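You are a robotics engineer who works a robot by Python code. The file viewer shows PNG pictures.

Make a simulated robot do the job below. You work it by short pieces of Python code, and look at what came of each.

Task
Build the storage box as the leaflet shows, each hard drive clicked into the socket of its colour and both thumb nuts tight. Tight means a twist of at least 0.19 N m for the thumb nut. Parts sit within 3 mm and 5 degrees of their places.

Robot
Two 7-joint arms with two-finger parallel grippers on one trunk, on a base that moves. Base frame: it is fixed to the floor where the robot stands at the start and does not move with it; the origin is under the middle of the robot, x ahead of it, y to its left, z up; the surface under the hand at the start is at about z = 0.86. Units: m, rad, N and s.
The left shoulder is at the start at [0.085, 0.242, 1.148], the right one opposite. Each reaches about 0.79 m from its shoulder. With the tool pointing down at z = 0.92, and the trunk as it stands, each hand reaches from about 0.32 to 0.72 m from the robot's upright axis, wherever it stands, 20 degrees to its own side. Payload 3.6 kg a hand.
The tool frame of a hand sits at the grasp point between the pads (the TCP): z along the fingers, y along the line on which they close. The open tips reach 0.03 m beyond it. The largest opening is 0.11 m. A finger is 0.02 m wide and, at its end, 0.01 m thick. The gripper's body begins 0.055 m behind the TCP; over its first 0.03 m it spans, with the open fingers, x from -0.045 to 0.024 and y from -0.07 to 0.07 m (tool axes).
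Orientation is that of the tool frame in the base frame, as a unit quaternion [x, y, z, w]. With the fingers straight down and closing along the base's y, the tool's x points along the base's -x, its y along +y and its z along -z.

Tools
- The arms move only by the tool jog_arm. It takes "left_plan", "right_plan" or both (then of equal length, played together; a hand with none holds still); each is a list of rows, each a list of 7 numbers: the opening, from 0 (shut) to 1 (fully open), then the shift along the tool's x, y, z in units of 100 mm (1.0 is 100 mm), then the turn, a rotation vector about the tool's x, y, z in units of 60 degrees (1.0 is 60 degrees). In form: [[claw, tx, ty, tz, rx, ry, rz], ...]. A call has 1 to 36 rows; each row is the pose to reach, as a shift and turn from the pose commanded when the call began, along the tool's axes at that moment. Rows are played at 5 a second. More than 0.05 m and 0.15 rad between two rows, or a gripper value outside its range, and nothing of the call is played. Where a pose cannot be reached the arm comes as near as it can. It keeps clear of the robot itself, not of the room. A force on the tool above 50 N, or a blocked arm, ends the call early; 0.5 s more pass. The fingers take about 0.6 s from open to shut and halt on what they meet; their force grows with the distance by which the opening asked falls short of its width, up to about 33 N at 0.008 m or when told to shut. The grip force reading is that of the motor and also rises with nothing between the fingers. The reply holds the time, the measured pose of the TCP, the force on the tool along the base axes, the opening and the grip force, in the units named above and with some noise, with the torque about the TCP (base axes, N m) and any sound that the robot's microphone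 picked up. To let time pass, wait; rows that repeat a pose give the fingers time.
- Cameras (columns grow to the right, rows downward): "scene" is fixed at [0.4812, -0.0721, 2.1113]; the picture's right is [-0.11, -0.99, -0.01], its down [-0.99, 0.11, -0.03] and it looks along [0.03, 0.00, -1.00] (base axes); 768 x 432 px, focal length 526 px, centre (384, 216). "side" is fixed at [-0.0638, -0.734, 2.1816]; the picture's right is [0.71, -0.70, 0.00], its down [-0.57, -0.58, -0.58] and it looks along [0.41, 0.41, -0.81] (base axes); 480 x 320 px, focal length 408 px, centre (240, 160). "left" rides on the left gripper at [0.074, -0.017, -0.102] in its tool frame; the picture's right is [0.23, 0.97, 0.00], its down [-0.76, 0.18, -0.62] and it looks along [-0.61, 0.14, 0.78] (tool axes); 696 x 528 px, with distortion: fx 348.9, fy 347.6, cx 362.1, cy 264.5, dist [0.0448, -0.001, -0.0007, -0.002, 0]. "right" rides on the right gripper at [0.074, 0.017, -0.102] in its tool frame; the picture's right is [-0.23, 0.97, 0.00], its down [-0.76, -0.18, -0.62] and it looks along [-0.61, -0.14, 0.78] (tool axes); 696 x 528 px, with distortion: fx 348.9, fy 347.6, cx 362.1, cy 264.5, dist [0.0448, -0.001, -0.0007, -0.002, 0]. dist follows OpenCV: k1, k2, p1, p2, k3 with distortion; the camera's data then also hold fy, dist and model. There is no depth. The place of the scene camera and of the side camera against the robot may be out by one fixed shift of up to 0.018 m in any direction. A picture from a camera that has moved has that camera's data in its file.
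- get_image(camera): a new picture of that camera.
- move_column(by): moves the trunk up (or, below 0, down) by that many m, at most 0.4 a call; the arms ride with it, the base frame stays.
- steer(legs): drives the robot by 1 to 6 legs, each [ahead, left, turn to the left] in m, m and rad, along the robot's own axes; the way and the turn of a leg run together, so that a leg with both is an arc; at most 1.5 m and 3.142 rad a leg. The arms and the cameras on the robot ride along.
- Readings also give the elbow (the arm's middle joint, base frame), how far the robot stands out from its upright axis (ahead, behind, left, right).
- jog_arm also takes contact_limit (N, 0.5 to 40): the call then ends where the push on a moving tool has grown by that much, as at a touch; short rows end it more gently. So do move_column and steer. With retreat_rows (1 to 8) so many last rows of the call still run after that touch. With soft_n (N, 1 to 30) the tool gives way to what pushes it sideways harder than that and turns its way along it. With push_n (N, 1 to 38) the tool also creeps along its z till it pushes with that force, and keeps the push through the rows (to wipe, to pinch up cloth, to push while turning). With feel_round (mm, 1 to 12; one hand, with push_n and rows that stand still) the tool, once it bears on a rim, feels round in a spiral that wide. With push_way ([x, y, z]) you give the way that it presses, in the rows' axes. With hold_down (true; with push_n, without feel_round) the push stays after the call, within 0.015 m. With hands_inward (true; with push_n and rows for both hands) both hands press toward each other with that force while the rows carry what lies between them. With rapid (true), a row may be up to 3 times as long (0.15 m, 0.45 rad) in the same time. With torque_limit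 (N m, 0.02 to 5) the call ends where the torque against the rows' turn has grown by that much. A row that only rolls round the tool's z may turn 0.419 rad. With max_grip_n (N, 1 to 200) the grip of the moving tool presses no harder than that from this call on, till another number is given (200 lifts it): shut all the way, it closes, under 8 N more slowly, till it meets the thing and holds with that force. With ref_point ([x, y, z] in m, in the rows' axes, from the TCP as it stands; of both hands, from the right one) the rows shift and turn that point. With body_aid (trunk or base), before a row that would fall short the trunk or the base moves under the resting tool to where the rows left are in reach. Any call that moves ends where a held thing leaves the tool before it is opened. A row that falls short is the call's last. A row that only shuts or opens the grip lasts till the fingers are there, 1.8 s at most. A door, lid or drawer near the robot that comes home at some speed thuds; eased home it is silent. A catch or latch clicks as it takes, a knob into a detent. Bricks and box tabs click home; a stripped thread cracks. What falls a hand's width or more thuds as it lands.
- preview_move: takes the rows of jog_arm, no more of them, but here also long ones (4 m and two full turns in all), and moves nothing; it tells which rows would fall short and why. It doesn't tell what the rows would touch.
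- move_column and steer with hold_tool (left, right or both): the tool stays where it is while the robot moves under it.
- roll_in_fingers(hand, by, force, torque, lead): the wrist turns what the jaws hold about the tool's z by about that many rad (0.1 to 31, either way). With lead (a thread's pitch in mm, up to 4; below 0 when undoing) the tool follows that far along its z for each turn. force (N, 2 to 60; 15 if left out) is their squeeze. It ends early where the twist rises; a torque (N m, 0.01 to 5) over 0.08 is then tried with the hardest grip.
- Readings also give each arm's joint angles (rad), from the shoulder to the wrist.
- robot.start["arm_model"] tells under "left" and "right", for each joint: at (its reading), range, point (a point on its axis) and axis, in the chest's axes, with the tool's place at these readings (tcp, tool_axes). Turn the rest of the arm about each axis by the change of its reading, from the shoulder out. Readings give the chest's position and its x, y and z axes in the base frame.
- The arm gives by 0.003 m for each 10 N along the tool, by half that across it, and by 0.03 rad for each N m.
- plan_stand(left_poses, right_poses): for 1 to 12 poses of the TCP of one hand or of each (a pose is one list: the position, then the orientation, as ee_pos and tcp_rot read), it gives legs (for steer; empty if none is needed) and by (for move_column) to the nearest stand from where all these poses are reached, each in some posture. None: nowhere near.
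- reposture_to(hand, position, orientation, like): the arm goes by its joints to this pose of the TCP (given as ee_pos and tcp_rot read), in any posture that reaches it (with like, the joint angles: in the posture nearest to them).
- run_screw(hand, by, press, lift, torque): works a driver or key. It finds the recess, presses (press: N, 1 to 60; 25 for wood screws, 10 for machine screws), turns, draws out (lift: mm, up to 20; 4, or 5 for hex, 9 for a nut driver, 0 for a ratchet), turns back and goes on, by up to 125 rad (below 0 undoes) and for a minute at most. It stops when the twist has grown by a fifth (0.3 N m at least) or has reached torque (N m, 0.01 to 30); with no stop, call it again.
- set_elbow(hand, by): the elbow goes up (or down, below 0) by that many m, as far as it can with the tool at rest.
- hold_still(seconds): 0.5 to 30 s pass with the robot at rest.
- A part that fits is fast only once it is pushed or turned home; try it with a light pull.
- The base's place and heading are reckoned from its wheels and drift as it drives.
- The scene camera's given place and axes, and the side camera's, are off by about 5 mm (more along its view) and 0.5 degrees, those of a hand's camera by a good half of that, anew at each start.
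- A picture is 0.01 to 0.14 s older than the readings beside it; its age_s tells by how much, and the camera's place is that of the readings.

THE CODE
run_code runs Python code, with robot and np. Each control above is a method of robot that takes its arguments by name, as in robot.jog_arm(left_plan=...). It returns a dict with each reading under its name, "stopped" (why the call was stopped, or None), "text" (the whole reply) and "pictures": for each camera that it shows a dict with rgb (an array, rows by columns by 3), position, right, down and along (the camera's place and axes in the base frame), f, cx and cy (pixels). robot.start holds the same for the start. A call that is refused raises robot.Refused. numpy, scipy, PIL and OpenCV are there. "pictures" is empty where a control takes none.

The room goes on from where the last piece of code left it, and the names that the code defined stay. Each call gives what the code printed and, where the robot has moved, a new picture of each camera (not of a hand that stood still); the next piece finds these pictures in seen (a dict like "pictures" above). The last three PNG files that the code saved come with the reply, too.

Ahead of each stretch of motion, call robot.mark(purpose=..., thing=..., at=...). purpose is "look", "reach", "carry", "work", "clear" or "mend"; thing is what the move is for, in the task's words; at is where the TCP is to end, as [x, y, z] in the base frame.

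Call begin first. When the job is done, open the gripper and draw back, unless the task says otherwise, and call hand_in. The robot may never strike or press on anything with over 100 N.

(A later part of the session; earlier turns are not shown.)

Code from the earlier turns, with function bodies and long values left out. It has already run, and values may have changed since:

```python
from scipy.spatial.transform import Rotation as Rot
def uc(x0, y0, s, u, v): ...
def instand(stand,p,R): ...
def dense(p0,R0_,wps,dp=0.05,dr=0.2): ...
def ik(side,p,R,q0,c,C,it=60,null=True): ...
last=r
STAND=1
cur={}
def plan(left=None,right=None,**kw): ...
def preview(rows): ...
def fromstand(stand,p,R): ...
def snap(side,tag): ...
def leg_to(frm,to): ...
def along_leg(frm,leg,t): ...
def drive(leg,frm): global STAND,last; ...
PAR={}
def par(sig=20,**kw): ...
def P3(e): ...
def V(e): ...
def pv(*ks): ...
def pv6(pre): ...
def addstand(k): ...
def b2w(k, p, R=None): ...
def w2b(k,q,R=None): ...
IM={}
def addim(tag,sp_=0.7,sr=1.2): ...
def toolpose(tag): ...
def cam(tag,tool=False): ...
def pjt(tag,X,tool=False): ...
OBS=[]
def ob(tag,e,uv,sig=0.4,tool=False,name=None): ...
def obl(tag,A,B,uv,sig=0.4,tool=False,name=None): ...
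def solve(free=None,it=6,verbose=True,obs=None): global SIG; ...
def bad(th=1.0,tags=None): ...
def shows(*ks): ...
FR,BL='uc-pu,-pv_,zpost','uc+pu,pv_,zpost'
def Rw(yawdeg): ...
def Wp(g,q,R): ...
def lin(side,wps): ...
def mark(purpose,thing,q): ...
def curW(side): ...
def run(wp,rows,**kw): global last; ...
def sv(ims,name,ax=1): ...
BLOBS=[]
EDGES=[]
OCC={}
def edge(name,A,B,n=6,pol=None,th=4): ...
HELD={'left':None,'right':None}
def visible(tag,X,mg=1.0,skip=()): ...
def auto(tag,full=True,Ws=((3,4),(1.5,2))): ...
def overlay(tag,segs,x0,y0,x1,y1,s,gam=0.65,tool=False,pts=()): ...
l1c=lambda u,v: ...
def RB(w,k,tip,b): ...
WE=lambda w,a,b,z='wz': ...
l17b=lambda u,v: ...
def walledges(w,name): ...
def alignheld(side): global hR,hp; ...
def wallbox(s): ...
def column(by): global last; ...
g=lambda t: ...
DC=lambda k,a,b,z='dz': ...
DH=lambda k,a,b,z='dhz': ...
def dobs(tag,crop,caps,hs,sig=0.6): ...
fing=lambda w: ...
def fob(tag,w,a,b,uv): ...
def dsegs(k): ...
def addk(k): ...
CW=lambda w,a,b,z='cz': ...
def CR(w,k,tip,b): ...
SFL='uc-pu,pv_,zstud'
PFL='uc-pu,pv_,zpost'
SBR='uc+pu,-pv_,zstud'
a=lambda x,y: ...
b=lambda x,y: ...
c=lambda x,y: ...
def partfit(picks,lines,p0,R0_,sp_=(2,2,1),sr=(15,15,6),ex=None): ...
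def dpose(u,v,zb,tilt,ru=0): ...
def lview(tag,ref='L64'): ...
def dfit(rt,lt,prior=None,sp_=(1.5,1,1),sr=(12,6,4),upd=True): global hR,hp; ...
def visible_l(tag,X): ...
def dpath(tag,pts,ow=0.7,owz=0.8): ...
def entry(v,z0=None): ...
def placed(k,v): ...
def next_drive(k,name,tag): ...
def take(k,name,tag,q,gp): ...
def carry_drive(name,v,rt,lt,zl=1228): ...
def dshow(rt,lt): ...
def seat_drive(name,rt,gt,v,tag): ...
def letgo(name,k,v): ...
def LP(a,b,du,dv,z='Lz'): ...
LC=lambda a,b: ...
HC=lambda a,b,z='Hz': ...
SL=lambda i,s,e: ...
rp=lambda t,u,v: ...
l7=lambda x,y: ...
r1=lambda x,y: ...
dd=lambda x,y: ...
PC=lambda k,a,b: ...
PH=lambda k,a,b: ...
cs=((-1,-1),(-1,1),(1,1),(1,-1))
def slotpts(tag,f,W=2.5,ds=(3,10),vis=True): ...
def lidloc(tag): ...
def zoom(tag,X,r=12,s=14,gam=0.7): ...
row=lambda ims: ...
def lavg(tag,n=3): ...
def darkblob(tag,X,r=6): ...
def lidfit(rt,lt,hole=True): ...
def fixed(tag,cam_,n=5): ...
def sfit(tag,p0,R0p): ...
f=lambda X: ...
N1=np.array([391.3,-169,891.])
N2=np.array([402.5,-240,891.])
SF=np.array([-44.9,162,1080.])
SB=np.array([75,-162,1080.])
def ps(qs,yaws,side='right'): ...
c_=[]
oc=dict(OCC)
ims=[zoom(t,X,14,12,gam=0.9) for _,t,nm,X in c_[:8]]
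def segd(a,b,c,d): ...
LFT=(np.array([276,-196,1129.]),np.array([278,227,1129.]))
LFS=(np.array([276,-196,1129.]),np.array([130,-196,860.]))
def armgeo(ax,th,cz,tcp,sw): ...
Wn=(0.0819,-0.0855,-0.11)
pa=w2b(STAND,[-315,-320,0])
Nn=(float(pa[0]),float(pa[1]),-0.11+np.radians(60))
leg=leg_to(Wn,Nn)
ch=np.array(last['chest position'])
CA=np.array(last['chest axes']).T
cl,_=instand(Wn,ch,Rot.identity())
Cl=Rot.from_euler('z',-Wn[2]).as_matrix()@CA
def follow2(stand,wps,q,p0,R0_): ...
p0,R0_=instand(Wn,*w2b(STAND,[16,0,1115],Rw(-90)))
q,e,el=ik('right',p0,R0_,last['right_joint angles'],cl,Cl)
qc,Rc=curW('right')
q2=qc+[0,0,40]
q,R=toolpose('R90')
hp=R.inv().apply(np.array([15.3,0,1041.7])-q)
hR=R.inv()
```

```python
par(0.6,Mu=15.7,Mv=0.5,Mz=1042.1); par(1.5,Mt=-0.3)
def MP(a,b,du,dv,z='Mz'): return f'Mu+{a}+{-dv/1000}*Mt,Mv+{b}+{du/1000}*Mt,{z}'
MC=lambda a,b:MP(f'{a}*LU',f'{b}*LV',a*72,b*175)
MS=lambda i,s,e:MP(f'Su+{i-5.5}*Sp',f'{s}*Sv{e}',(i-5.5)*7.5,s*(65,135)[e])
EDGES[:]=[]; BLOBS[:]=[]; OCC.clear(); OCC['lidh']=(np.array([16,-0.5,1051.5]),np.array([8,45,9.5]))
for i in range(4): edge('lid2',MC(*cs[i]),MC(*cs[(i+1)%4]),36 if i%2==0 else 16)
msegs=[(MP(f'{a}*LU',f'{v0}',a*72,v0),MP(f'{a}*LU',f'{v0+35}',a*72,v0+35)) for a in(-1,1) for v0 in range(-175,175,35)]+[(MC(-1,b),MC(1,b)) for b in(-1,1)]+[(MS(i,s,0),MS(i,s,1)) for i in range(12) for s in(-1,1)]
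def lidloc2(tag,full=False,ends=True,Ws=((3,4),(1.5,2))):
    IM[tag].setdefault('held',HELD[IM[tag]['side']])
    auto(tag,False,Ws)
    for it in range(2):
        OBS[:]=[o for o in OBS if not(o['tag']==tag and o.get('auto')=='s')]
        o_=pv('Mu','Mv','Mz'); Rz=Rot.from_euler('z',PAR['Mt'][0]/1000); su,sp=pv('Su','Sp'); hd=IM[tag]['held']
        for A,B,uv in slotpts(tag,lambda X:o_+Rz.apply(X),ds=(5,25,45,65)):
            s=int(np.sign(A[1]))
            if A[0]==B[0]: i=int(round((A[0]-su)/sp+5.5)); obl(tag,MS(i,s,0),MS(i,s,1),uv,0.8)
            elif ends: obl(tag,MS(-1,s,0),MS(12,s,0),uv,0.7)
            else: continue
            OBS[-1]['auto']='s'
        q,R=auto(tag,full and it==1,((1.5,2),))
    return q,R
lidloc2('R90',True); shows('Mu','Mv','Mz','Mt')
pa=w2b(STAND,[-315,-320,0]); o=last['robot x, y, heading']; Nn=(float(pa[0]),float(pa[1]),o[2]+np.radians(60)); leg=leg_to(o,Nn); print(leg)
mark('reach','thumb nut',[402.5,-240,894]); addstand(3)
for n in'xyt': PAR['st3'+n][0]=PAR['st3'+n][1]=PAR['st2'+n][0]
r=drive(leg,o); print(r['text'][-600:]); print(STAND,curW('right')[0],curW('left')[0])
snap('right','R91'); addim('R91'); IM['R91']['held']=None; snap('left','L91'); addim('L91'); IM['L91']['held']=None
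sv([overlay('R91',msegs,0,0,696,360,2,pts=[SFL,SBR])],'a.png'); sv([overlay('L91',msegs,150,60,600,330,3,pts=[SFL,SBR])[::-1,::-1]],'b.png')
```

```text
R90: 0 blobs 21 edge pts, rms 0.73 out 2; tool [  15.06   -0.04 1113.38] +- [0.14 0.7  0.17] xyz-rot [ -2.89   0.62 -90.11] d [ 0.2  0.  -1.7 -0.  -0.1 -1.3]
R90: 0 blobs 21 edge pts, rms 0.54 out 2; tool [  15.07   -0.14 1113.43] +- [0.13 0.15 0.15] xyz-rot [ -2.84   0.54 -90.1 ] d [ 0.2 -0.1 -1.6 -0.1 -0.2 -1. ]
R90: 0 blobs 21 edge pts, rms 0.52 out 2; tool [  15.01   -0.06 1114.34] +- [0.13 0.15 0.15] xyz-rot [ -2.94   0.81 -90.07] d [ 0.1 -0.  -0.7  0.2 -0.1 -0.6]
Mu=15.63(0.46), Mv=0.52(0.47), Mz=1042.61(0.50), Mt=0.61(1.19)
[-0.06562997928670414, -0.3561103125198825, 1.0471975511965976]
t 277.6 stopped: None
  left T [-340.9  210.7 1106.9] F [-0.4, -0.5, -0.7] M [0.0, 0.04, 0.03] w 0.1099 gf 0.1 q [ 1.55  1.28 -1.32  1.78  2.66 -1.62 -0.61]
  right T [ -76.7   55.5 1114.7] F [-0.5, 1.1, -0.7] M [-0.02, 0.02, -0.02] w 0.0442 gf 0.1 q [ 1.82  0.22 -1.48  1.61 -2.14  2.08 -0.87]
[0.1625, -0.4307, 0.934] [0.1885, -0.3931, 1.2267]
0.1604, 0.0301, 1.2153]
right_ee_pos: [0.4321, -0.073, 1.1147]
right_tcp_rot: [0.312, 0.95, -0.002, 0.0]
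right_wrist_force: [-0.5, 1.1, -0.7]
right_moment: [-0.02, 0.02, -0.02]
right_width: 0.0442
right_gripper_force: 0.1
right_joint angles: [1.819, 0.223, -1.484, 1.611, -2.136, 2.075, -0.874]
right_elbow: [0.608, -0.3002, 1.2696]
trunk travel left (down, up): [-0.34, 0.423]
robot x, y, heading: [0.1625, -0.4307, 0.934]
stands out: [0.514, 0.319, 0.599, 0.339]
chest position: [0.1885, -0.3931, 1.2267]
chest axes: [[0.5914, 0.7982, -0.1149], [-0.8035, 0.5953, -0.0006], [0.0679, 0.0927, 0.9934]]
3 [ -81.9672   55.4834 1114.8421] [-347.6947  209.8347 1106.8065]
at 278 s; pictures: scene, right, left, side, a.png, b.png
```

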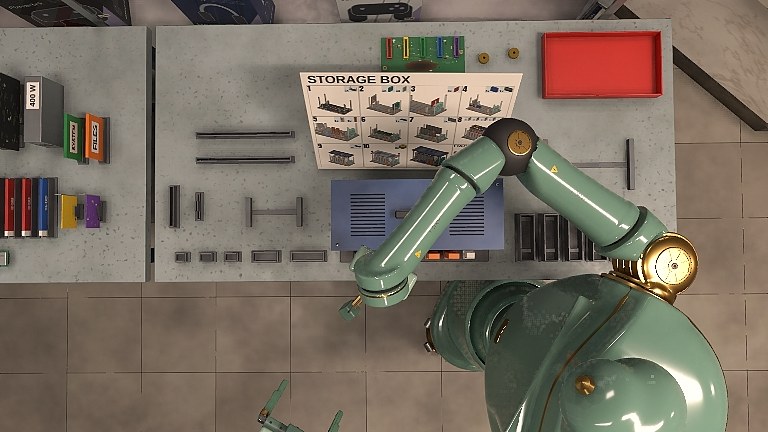

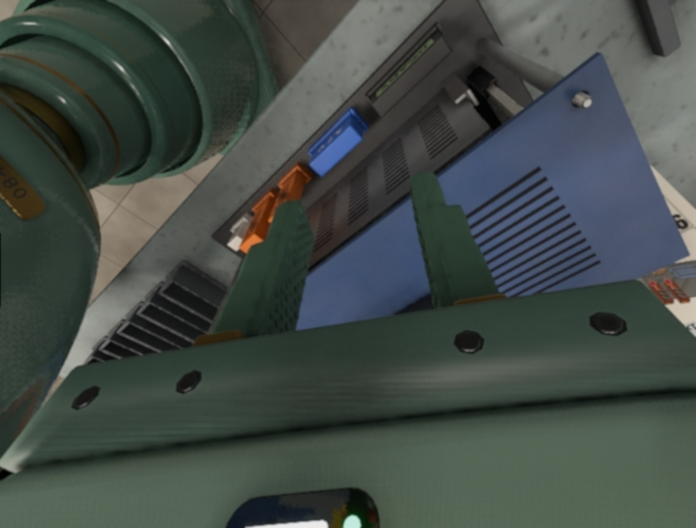

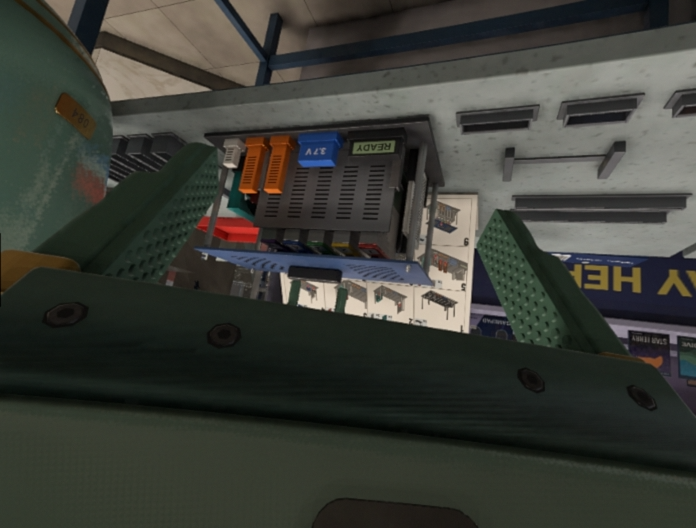

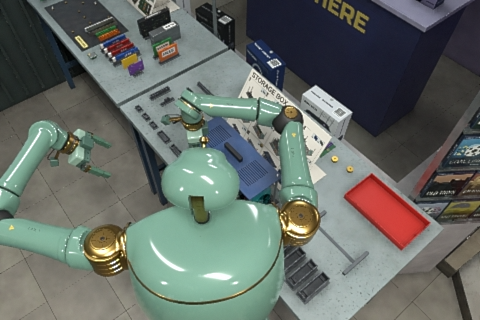

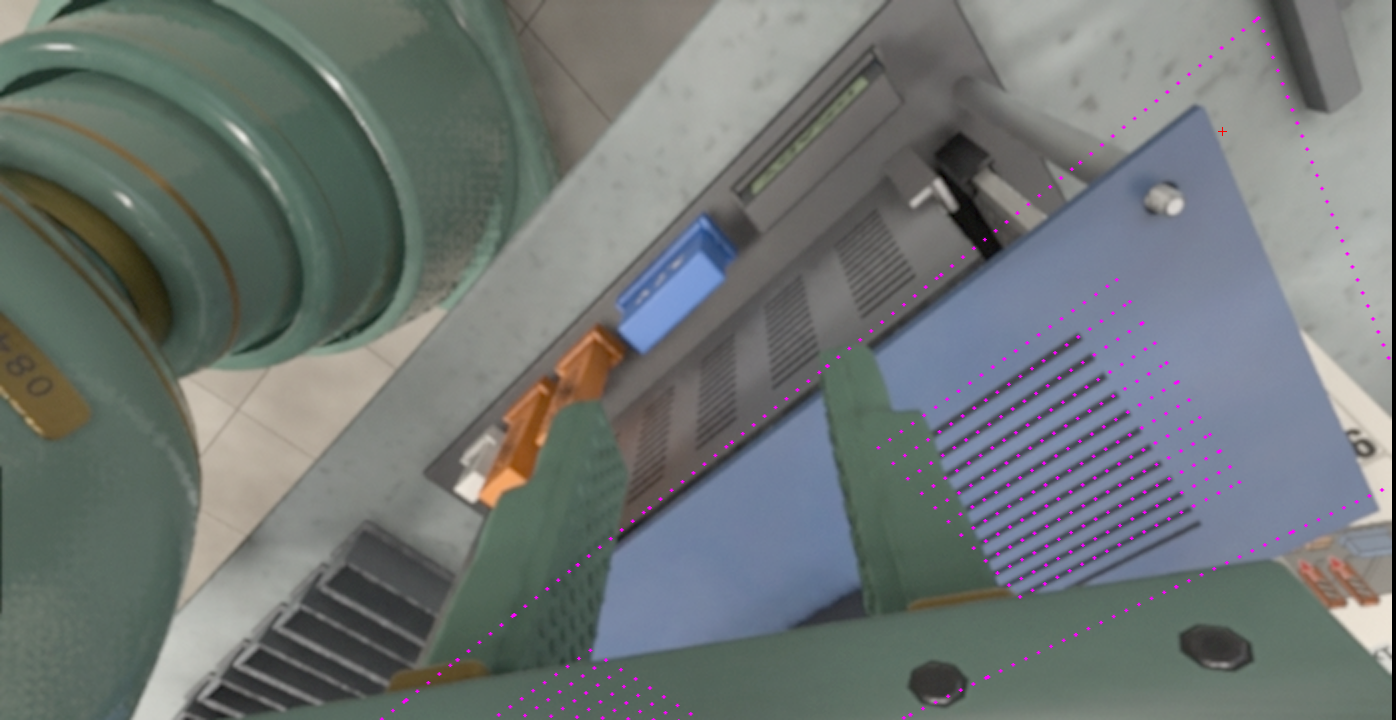

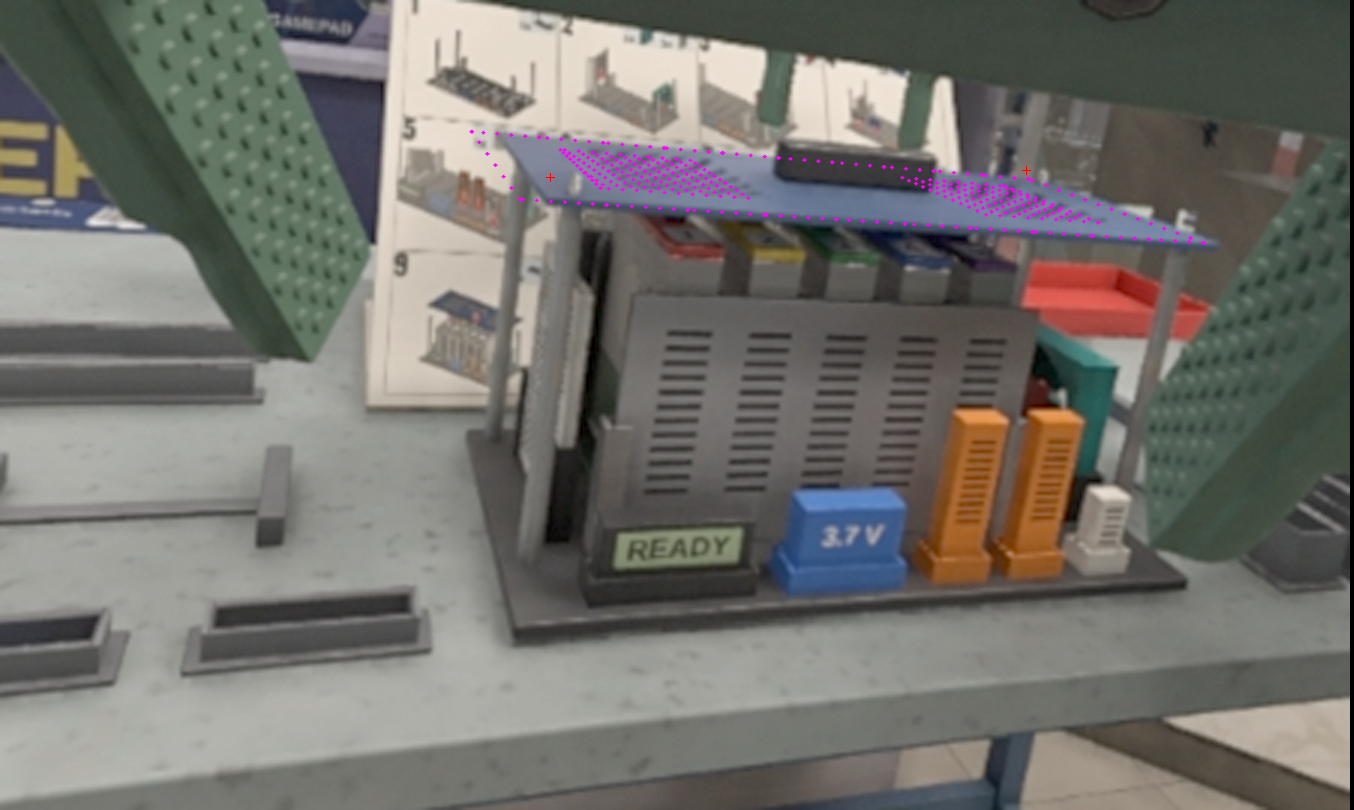

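```python
a=lambda x,y:uc(0,0,2,x,y); b=lambda x,y:uc(150,60,3,1349-x,809-y)
for n,s in(('x',30),('y',30),('t',40)): PAR['st3'+n][2]=s
for e,uv in[(MC(-1,1),a(1199,107)),(MC(1,1),a(1380,508)),(SFL,a(1173,204)),(MS(0,1,1),a(1081,337)),(MS(11,1,1),a(1201,522)),('-PU,-PV,zp',a(425,471))]: ob('R91',e,uv,0.7)
for e,uv in[(MC(-1,-1),b(1216,243)),(MC(-1,1),b(551,202)),(MC(1,1),b(497,135)),('-PU,PV,zp',b(516,631)),('-PU,-PV,zp',b(1185,577)),('PU,PV,zp',b(468,432))]: ob('L91',e,uv,0.7)
solve(lambda k:k.startswith('st3'),it=2,obs=[o for o in OBS if o['tag'] in('R91','L91')]); solve(lambda k:k.startswith('st3'),it=2,obs=[o for o in OBS if o['tag'] in('R91','L91')]);solve(lambda k:k.startswith('st3'),it=2,obs=[o for o in OBS if o['tag'] in('R91','L91')])
solve(); lidloc2('R91',True); bad(1.0,['R91','L91']); shows('st3x','st3y','st3t','Mu','Mv','Mz','Mt','zstud'); print(pv6('imL91_'),curW('right')[0],b2w(STAND,np.array([0.1625,-0.4307,0])))
sv([overlay('R91',msegs,460,30,696,310,4.5,pts=[SFL])],'a.png'); sv([overlay('L91',[],150,60,600,330,3,pts=[SFL,SBR]+[MC(*c) for c in cs])[::-1,::-1]],'b.png')
```

```text
n 24 cost 96.1 last step 2.287
n 24 cost 48.9 last step 0.099
n 24 cost 48.7 last step 0.014
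n 2419 cost 947.7 last step 0.031
R91: 0 blobs 26 edge pts, rms 0.67 out 4; tool [ -87.92   67.4  1114.71] +- [0.22 0.19 0.39] xyz-rot [ -4.54  -2.39 -29.62] d [ 0.4 -0.5 -0.1 -1.8  0.   2.4]
R91: 0 blobs 26 edge pts, rms 0.64 out 4; tool [ -87.68   67.62 1114.01] +- [0.21 0.17 0.34] xyz-rot [ -4.92  -2.11 -29.6 ] d [ 0.6 -0.3 -0.8 -2.   0.5  2.6]
R91: 0 blobs 26 edge pts, rms 0.51 out 3; tool [ -87.96   67.47 1114.5 ] +- [0.2  0.17 0.34] xyz-rot [ -4.31  -1.7  -29.47] d [ 0.  -0.2 -0.3 -1.3  0.5  0.7]
[('R91', 'Mu+-1*LU+-0.175*Mt,Mv+1*LV', np.float64(2.1)), ('R91', 'Mu+1*LU+-0.175*Mt,Mv+1*LV+', np.float64(1.3)), ('R91', '-PU,-PV,zp', np.float64(1.4))]
st3x=-11.28(0.70), st3y=13.49(0.62), st3t=13.31(1.83), Mu=15.74(0.34), Mv=0.18(0.27), Mz=1042.77(0.40), Mt=0.04(1.09), zstud=1049.69(0.39)
[-0.0369  0.2546  1.0542  0.2894 -1.0169 -0.4865] [ -87.852    67.5735 1114.8421] [-313.8094 -319.2204    0.    ]
at 278 s; pictures: a.png, b.png
```

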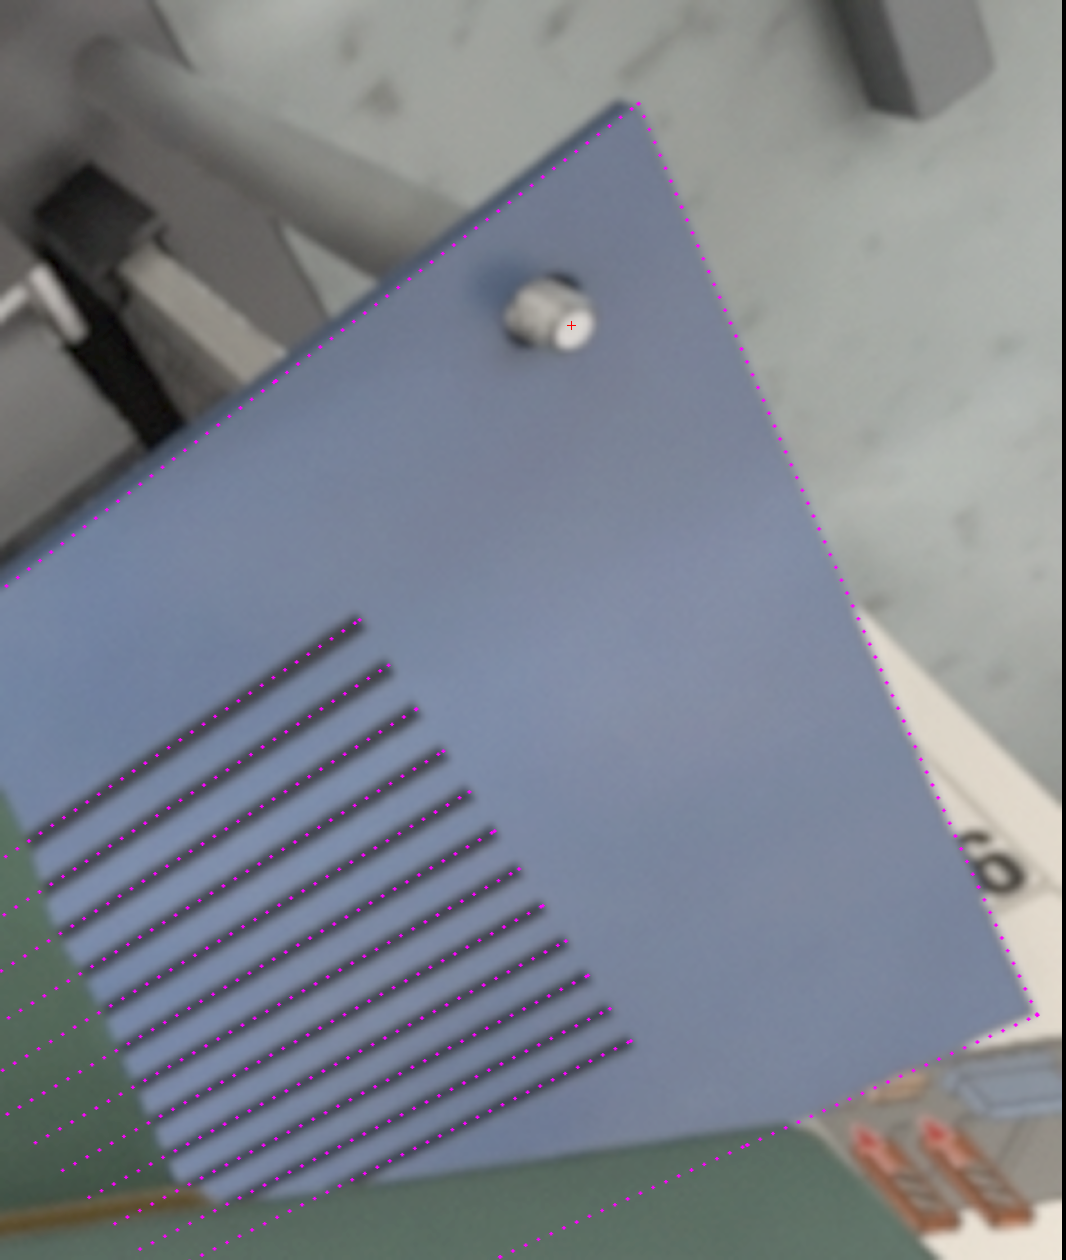

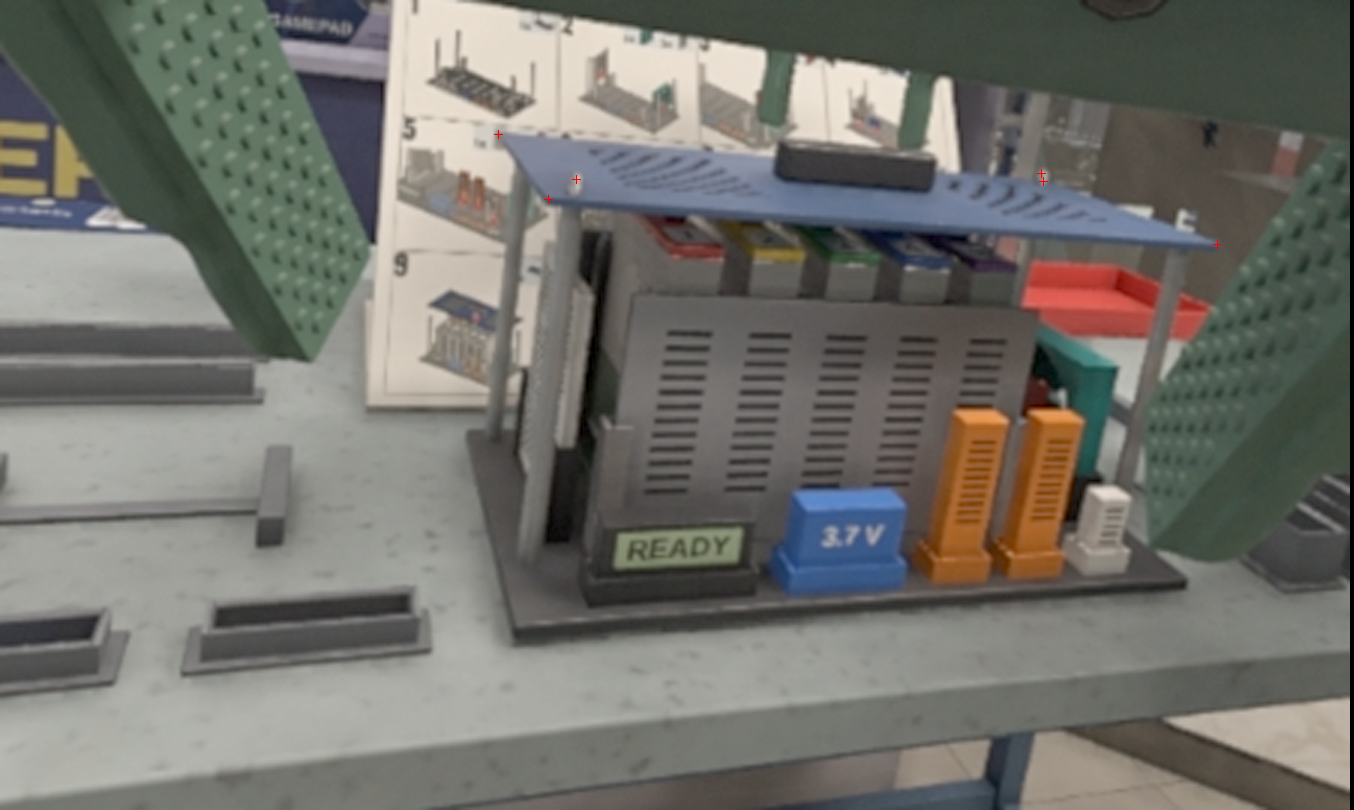

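```python
YN=-140
gp=np.array([402.5,-240,899.])
wps=[(0.4,[110,-135,1116],-92),(0.4,[205,-310,1092],-132),(0.4,[335,-348,1015],YN),(0.4,gp+[0,-6,48],YN),(0.4,gp,YN)]
wp,rows=plan(right=[Wp(*w) for w in wps],blend=[0.06,0.05,0.05,0.025],vmax=0.045,wmax=0.14)
t=preview(rows); print(t); print([b2w(STAND,p).round(0).astype(int).tolist() for g_,p,R in wp['right']])
if 'every row' in t:
    mark('reach','thumb nut',gp); r=run(wp,rows); snap('right','R92'); addim('R92'); IM['R92']['held']=None
    print('elbow',b2w(STAND,np.array(r['right_elbow'])))
    par(3,n1u=391.3,n1v=-169,n2u=402.5,n2v=-240,nz=875,nr=12.2)
    circ=lambda c,r_,n=24:[(c+r_*np.array([np.cos(a),np.sin(a),0]),c+r_*np.array([np.cos(a+2*np.pi/n),np.sin(a+2*np.pi/n),0])) for a in np.arange(n)*2*np.pi/n]
    sv([overlay('R92',[],100,0,560,330,3,pts=['n1u,n1v,nz','n2u,n2v,nz'])],'a.png')
```

```text
every row is in reach
[[-77, 56, 1115], [-55, 34, 1115], [-30, 9, 1115], [-5, -17, 1115], [20, -43, 1115], [45, -68, 1116], [70, -94, 1116], [94, -121, 1115], [116, -151, 1113], [136, -183, 1109], [155, -218, 1105], [174, -252, 1100], [195, -287, 1094], [226, -314, 1079], [263, -327, 1058], [300, -337, 1036], [336, -333, 1011], [362, -307, 988], [383, -275, 966], [401, -247, 938], [403, -241, 910], [403, -240, 899]]
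right t=283.1 stop=None at [ 400.4 -237.8  900. ] err [-2.1  2.2  1. ] rot [ 1.  -0.3 -0.1] F [ 0.5 -0.   0.3] M [ 0.   -0.01  0.  ] w 44.2 gf 0.0
   q [ 1.41  1.34 -1.68  1.3  -1.93  1.41 -0.09]
elbow [ 232.8237 -449.119  1196.    ]
at 283 s; pictures: scene, right, side, a.png
```

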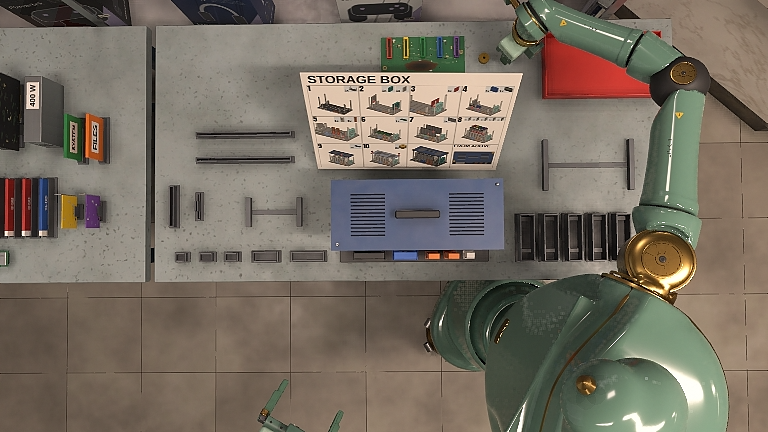

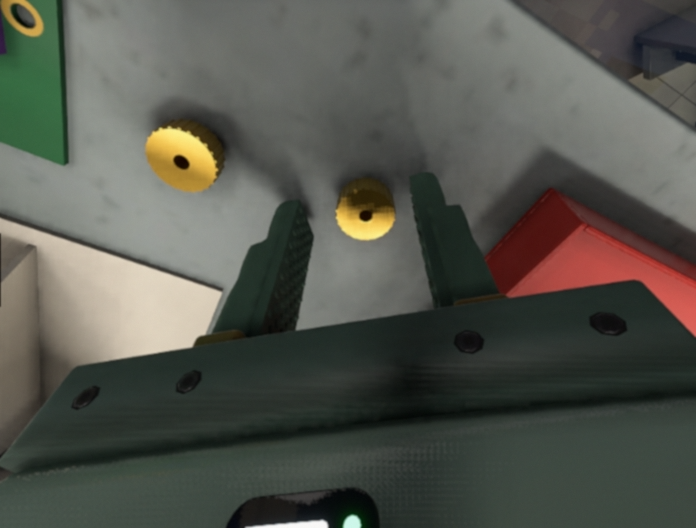

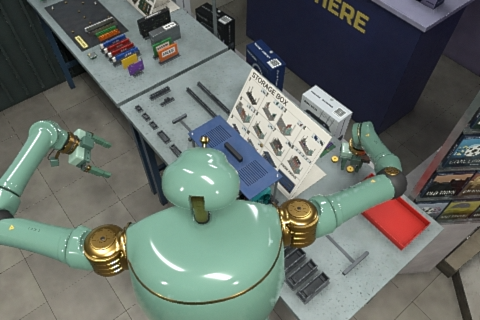

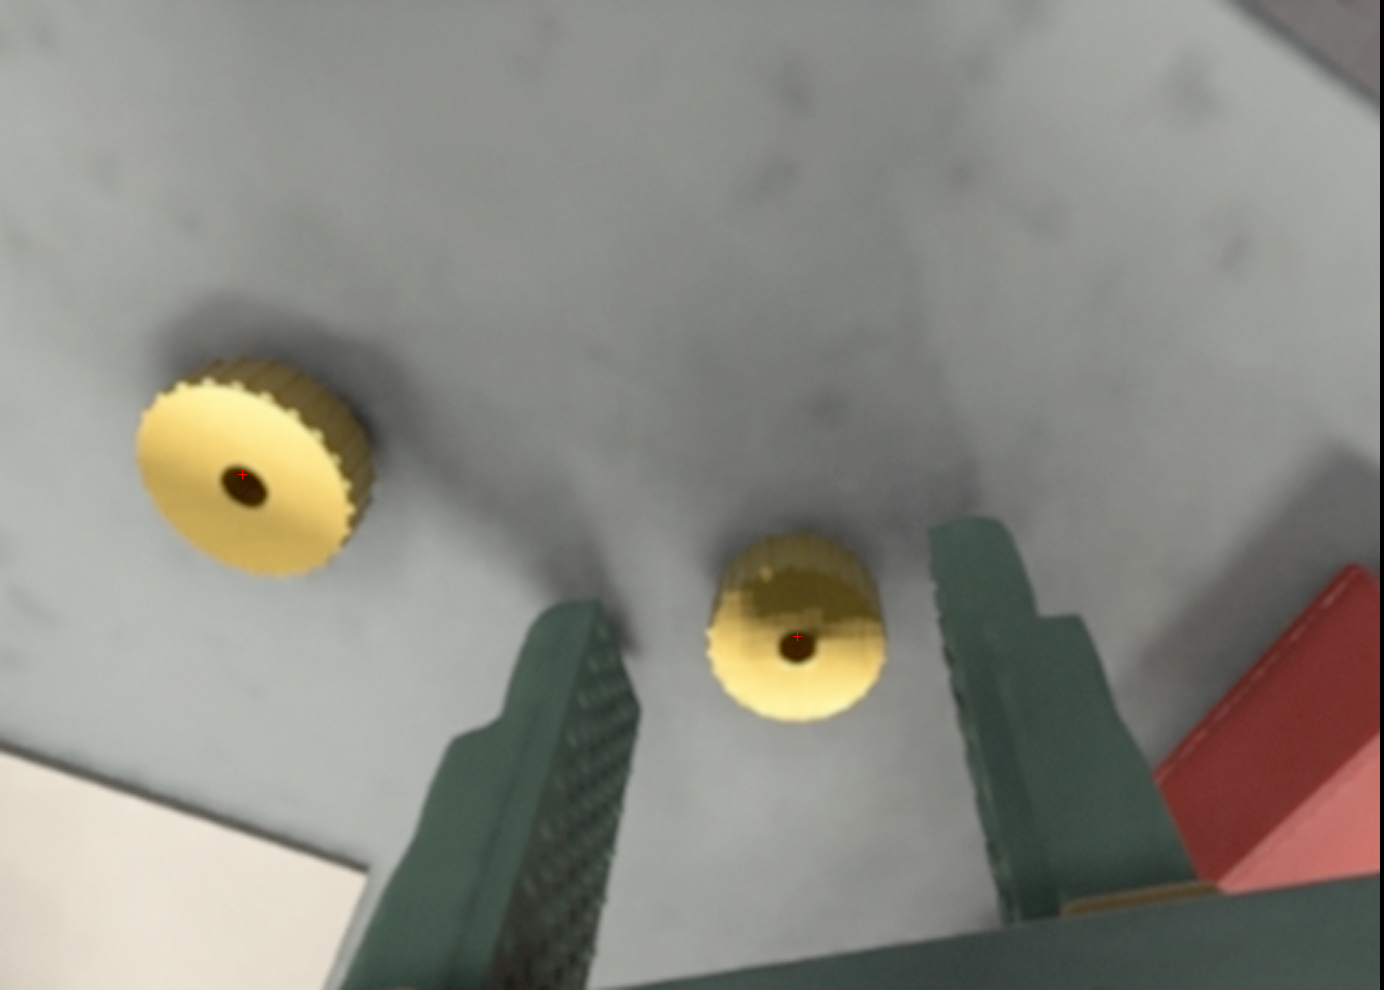

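```python
def obc(tag,e,rad,uv,sig=0.5,tool=False):
    C_=P3(e); Rr=P3(f'{rad},0,0')[0]; an=np.linspace(0,2*np.pi,720); c=V(e); r_=Rr.val()
    pp=pjt(tag,c+r_*np.c_[np.cos(an),np.sin(an),0*an],tool); i=min(np.argmin(np.linalg.norm(pp-uv,axis=1)),718); d=pp[i+1]-pp[i]; d/=np.linalg.norm(d)
    OBS.append(dict(tag=tag,P=[C_[0]+Rr*float(np.cos(an[i])),C_[1]+Rr*float(np.sin(an[i])),C_[2]],uv=np.array(uv,float),n=np.array([-d[1],d[0]]),sig=sig,tool=tool,name='circ'))
a=lambda x,y:uc(100,0,3,x,y)
ob('R92','n2u,n2v,nz',a(797.5,646.5),0.35); ob('R92','n1u,n1v,nz',a(244,486),0.35)
for t,p1,p2 in(('S',(391.5,-169.3),(402.7,-240.2)),('D',(392,-167.8),(404,-239))):
    ob(t,'n1u,n1v,nz',pjt(t,[*p1,874.])[0],0.3 if t=='S' else 0.4); ob(t,'n2u,n2v,nz',pjt(t,[*p2,874.])[0],0.3 if t=='S' else 0.4)
solve(verbose=False)
for uv in[(708,650),(740,705),(797,721),(855,705),(886,650)]: obc('R92','n2u,n2v,nz','nr',a(*uv))
for uv in[(137,440),(165,520),(275,577),(330,555),(352,510),(320,432),(240,382),(160,395)]: obc('R92','n1u,n1v,nz','nr',a(*uv))
for uv in[(800,533),(750,549),(850,549)]: obc('R92','n2u,n2v,860','nr',a(*uv),0.7)
for uv in[(250,357),(320,385),(372,460)]: obc('R92','n1u,n1v,860','nr',a(*uv),0.7)
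solve(); bad(0.8,['R92']); shows('n1u','n1v','n2u','n2v','nz','nr'); q,R=toolpose('R92'); print(q,curW('right')[0],R.inv().apply(V('n2u,n2v,nz')-q))
sv([overlay('R92',circ(V('n1u,n1v,nz'),PAR['nr'][0])+circ(V('n2u,n2v,nz'),PAR['nr'][0])+circ(V('n1u,n1v,860'),PAR['nr'][0])+circ(V('n2u,n2v,860'),PAR['nr'][0]),130,100,430,260,4.5,pts=['n1u,n1v,nz','n2u,n2v,nz'])],'a.png')
```

```text
n 2494 cost 996.9 last step 0.012
[('R92', 'circ', np.float64(1.1)), ('R92', 'circ', np.float64(-1.2)), ('R92', 'circ', np.float64(-1.3)), ('R92', 'circ', np.float64(1.2)), ('R92', 'circ', np.float64(1.1)), ('R92', 'circ', np.float64(0.9))]
n1u=391.39(0.57), n1v=-167.95(0.60), n2u=402.62(0.58), n2v=-241.14(0.57), nz=870.27(0.40), nr=12.71(0.10)
[ 403.8798 -237.1759  898.9236] [ 403.9872 -238.1597  899.3462] [-3.5511  2.2258 28.6481]
at 283 s; pictures: a.png
```

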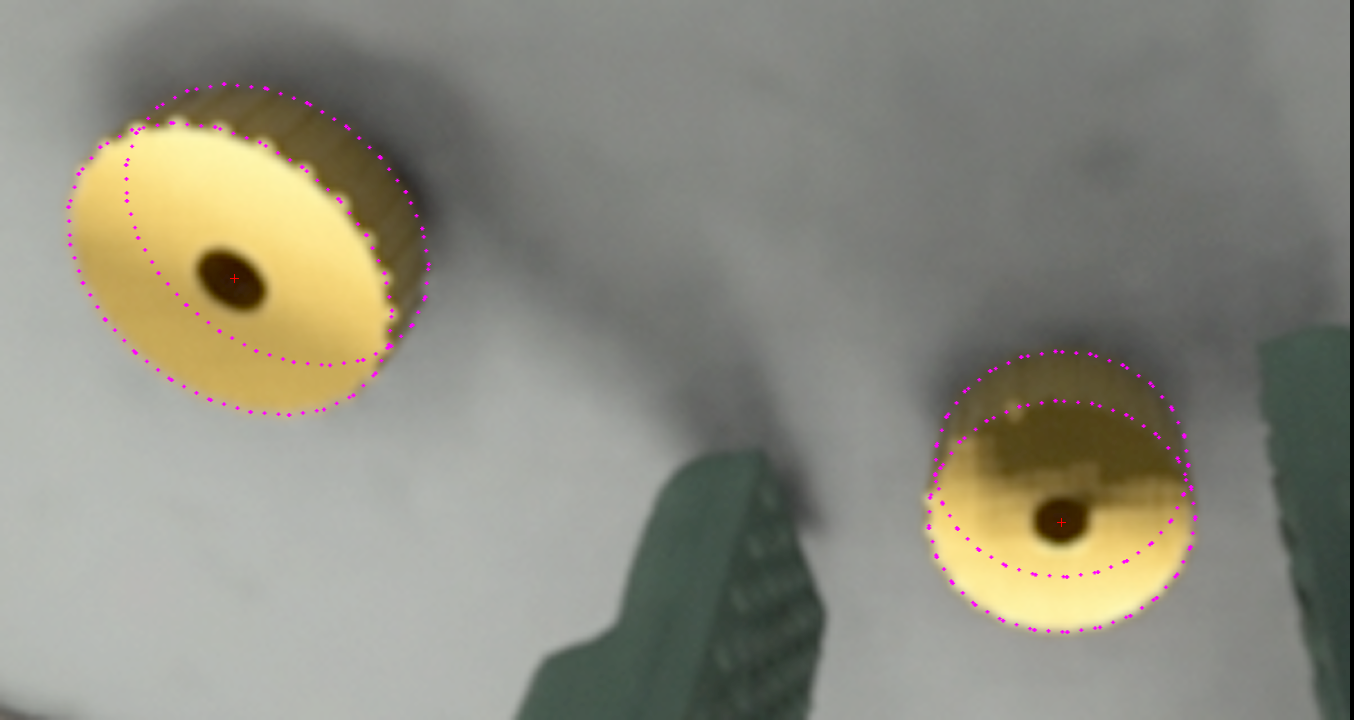

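```python
qc,Rc=curW('right'); d=np.array([-2.4,-3.2,-7.2])
r=run(*lin('right',[Wp(0.34,qc+d*[0.8,0.8,0.6],Rc),Wp(0.29,qc+d,Rc)]),contact_limit=6)
snap('right','R93'); addim('R93'); IM['R93']['held']=None
def holecen(tag,uv,r=8):
    g=IM[tag]['rgb'].astype(float)[...,:2].mean(2)
    for _ in range(3):
        x0,y0=np.round(uv).astype(int); yy,xx=np.mgrid[y0-r:y0+r+1,x0-r:x0+r+1]; p=g[yy,xx]; lo=np.percentile(p,5); w=np.clip((lo*1.0+22-p)/12,0,1)*(np.hypot(xx-uv[0],yy-uv[1])<r); uv=np.array([(w*xx).sum(),(w*yy).sum()])/w.sum()
    return uv
uv2=holecen('R93',pjt('R93',V('n2u,n2v,nz')+[2,0,0])[0]*0+pjt('R93',V('n2u,n2v,nz'))[0],10); print(uv2)
sv([overlay('R93',circ(V('n1u,n1v,nz'),PAR['nr'][0])+circ(V('n2u,n2v,nz'),PAR['nr'][0]),130,100,430,260,4.5,pts=['n1u,n1v,nz','n2u,n2v,nz'])],'a.png')
```

```text
right t=284.0 stop=None at [ 402.9 -242.9  891.6] err [ 1.3 -1.5 -0.6] rot [ 0.5 -0.6  0.1] F [-0.1 -0.2 -0.4] M [-0.    0.01  0.  ] w 31.7 gf 0.0
   q [ 1.39  1.34 -1.68  1.3  -1.92  1.38 -0.09]
[355.4564 220.4712]
at 284 s; pictures: scene, right, side, a.png
```

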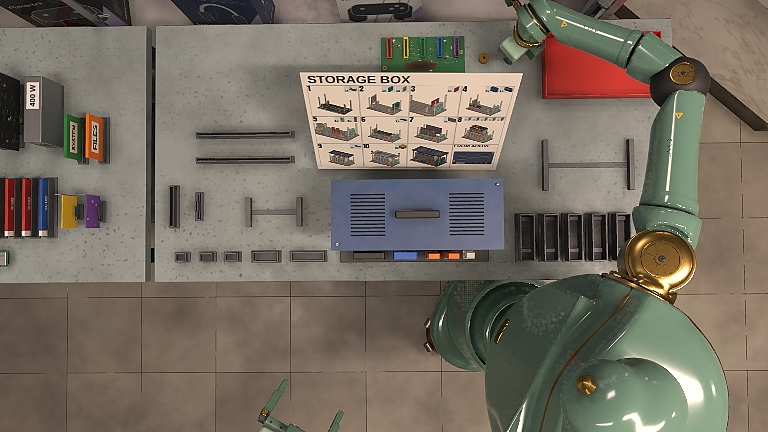

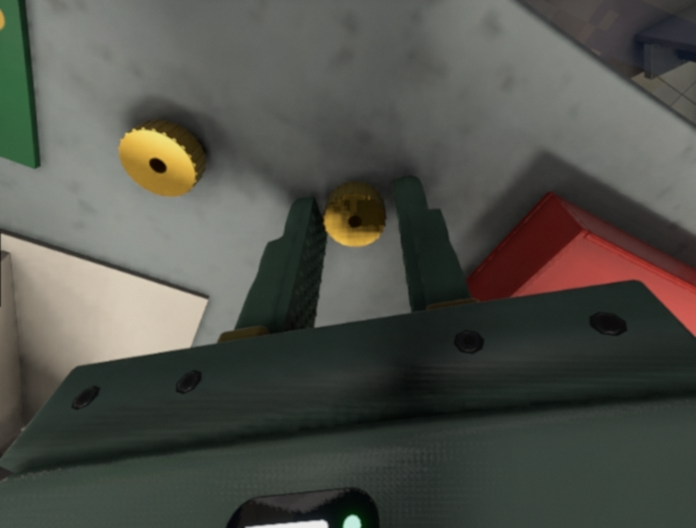

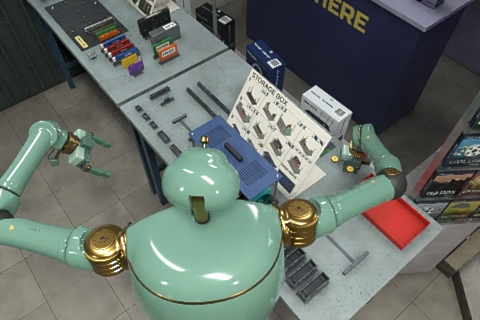

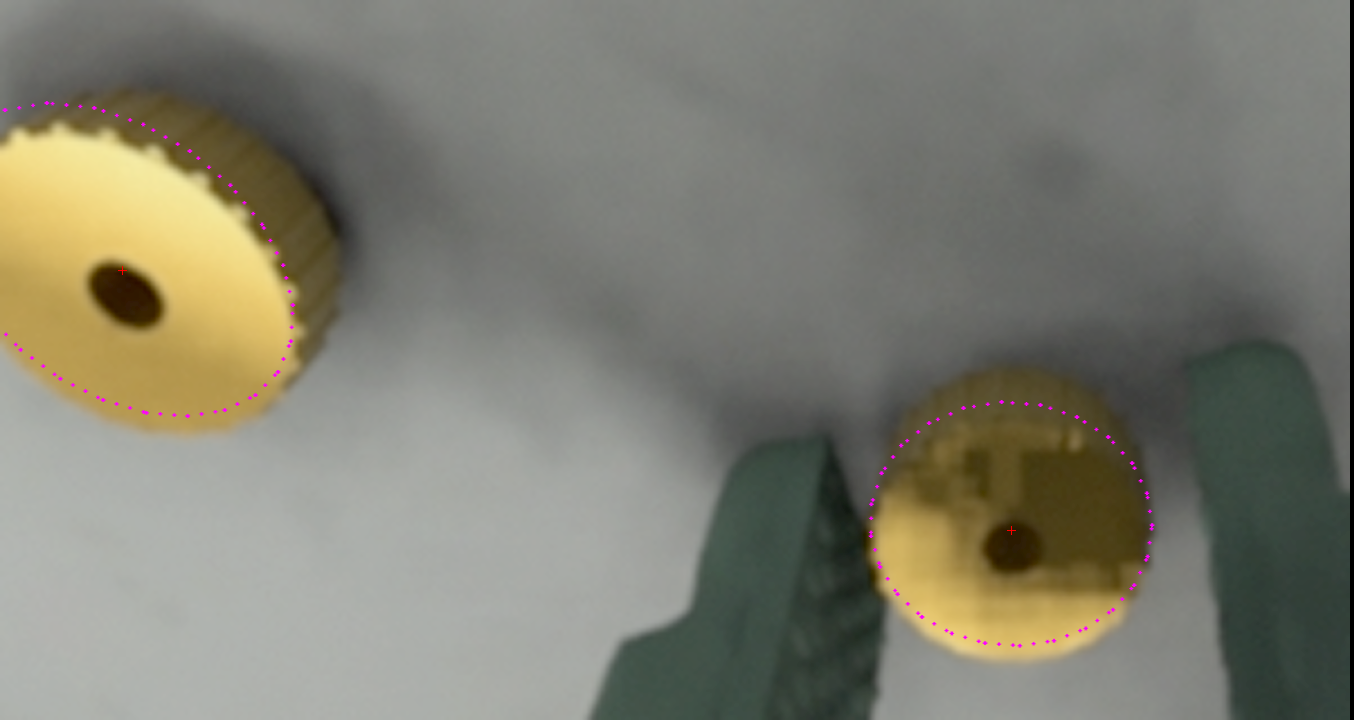

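```python
a=lambda x,y:uc(130,100,4.5,x,y)
ob('R93','n2u,n2v,nz',a(1013.5,547),0.35); ob('R93','n1u,n1v,nz',a(126,295),0.35)
solve(verbose=False)
for uv in[(868,535),(1013,662),(1153,535),(930,640),(1100,637)]: obc('R93','n2u,n2v,nz','nr',a(*uv))
for uv in[(180,434),(302,330),(207,177)]: obc('R93','n1u,n1v,nz','nr',a(*uv))
for uv in[(1015,365)]: obc('R93','n2u,n2v,860','nr',a(*uv),0.7)
for uv in[(135,88),(342,250)]: obc('R93','n1u,n1v,860','nr',a(*uv),0.7)
solve(); bad(0.8,['R93']); shows('n1u','n1v','n2u','n2v','nz','nr','st3x','st3y','st3t'); q,R=toolpose('R93'); print(q,curW('right')[0],R.inv().apply(V('n2u,n2v,nz')-q), V('n2u,n2v,nz')-q,pv6('imR93_'),pv6('imR92_'))
```

```text
n 2509 cost 1011.5 last step 0.009
[]
n1u=391.11(0.54), n1v=-168.00(0.57), n2u=402.45(0.56), n2v=-241.18(0.55), nz=870.30(0.30), nr=12.80(0.08), st3x=-9.43(0.57), st3y=13.45(0.52), st3t=16.25(1.36)
[ 404.0171 -242.088   891.2396] [ 402.0167 -241.0283  892.1462] [-0.6409 -1.7011 20.9406] [ -1.568    0.9062 -20.9411] [ 0.7239  0.4484 -0.3535 -0.061  -0.1308 -0.1996] [ 0.7841 -0.5534 -0.841   0.0091 -0.3094  0.0636]
at 284 s; pictures: none, as the robot has not moved
```

```python
qc,Rc=curW('right'); q1=qc+[-1.2,0.5,0]
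r=run(*lin('right',[Wp(0.29,q1,Rc),Wp(0.0,q1,Rc)]))
snap('right','R94'); addim('R94'); IM['R94']['held']=None
sv([overlay('R94',[],290,160,430,270,9,gam=0.55,tool=True,pts=[(0,0,21)])],'a.png')
```

```text
right t=284.6 stop=None at [ 401.3 -240.2  891.7] err [ 0.5  0.3 -0.4] rot [-0.9 -0.3 -0.3] F [0.5 0.5 0.5] M [-0.02  0.02 -0.01] w 23.3 gf 33.3
   q [ 1.39  1.34 -1.68  1.3  -1.92  1.38 -0.08]
at 285 s; pictures: scene, right, side, a.png
```

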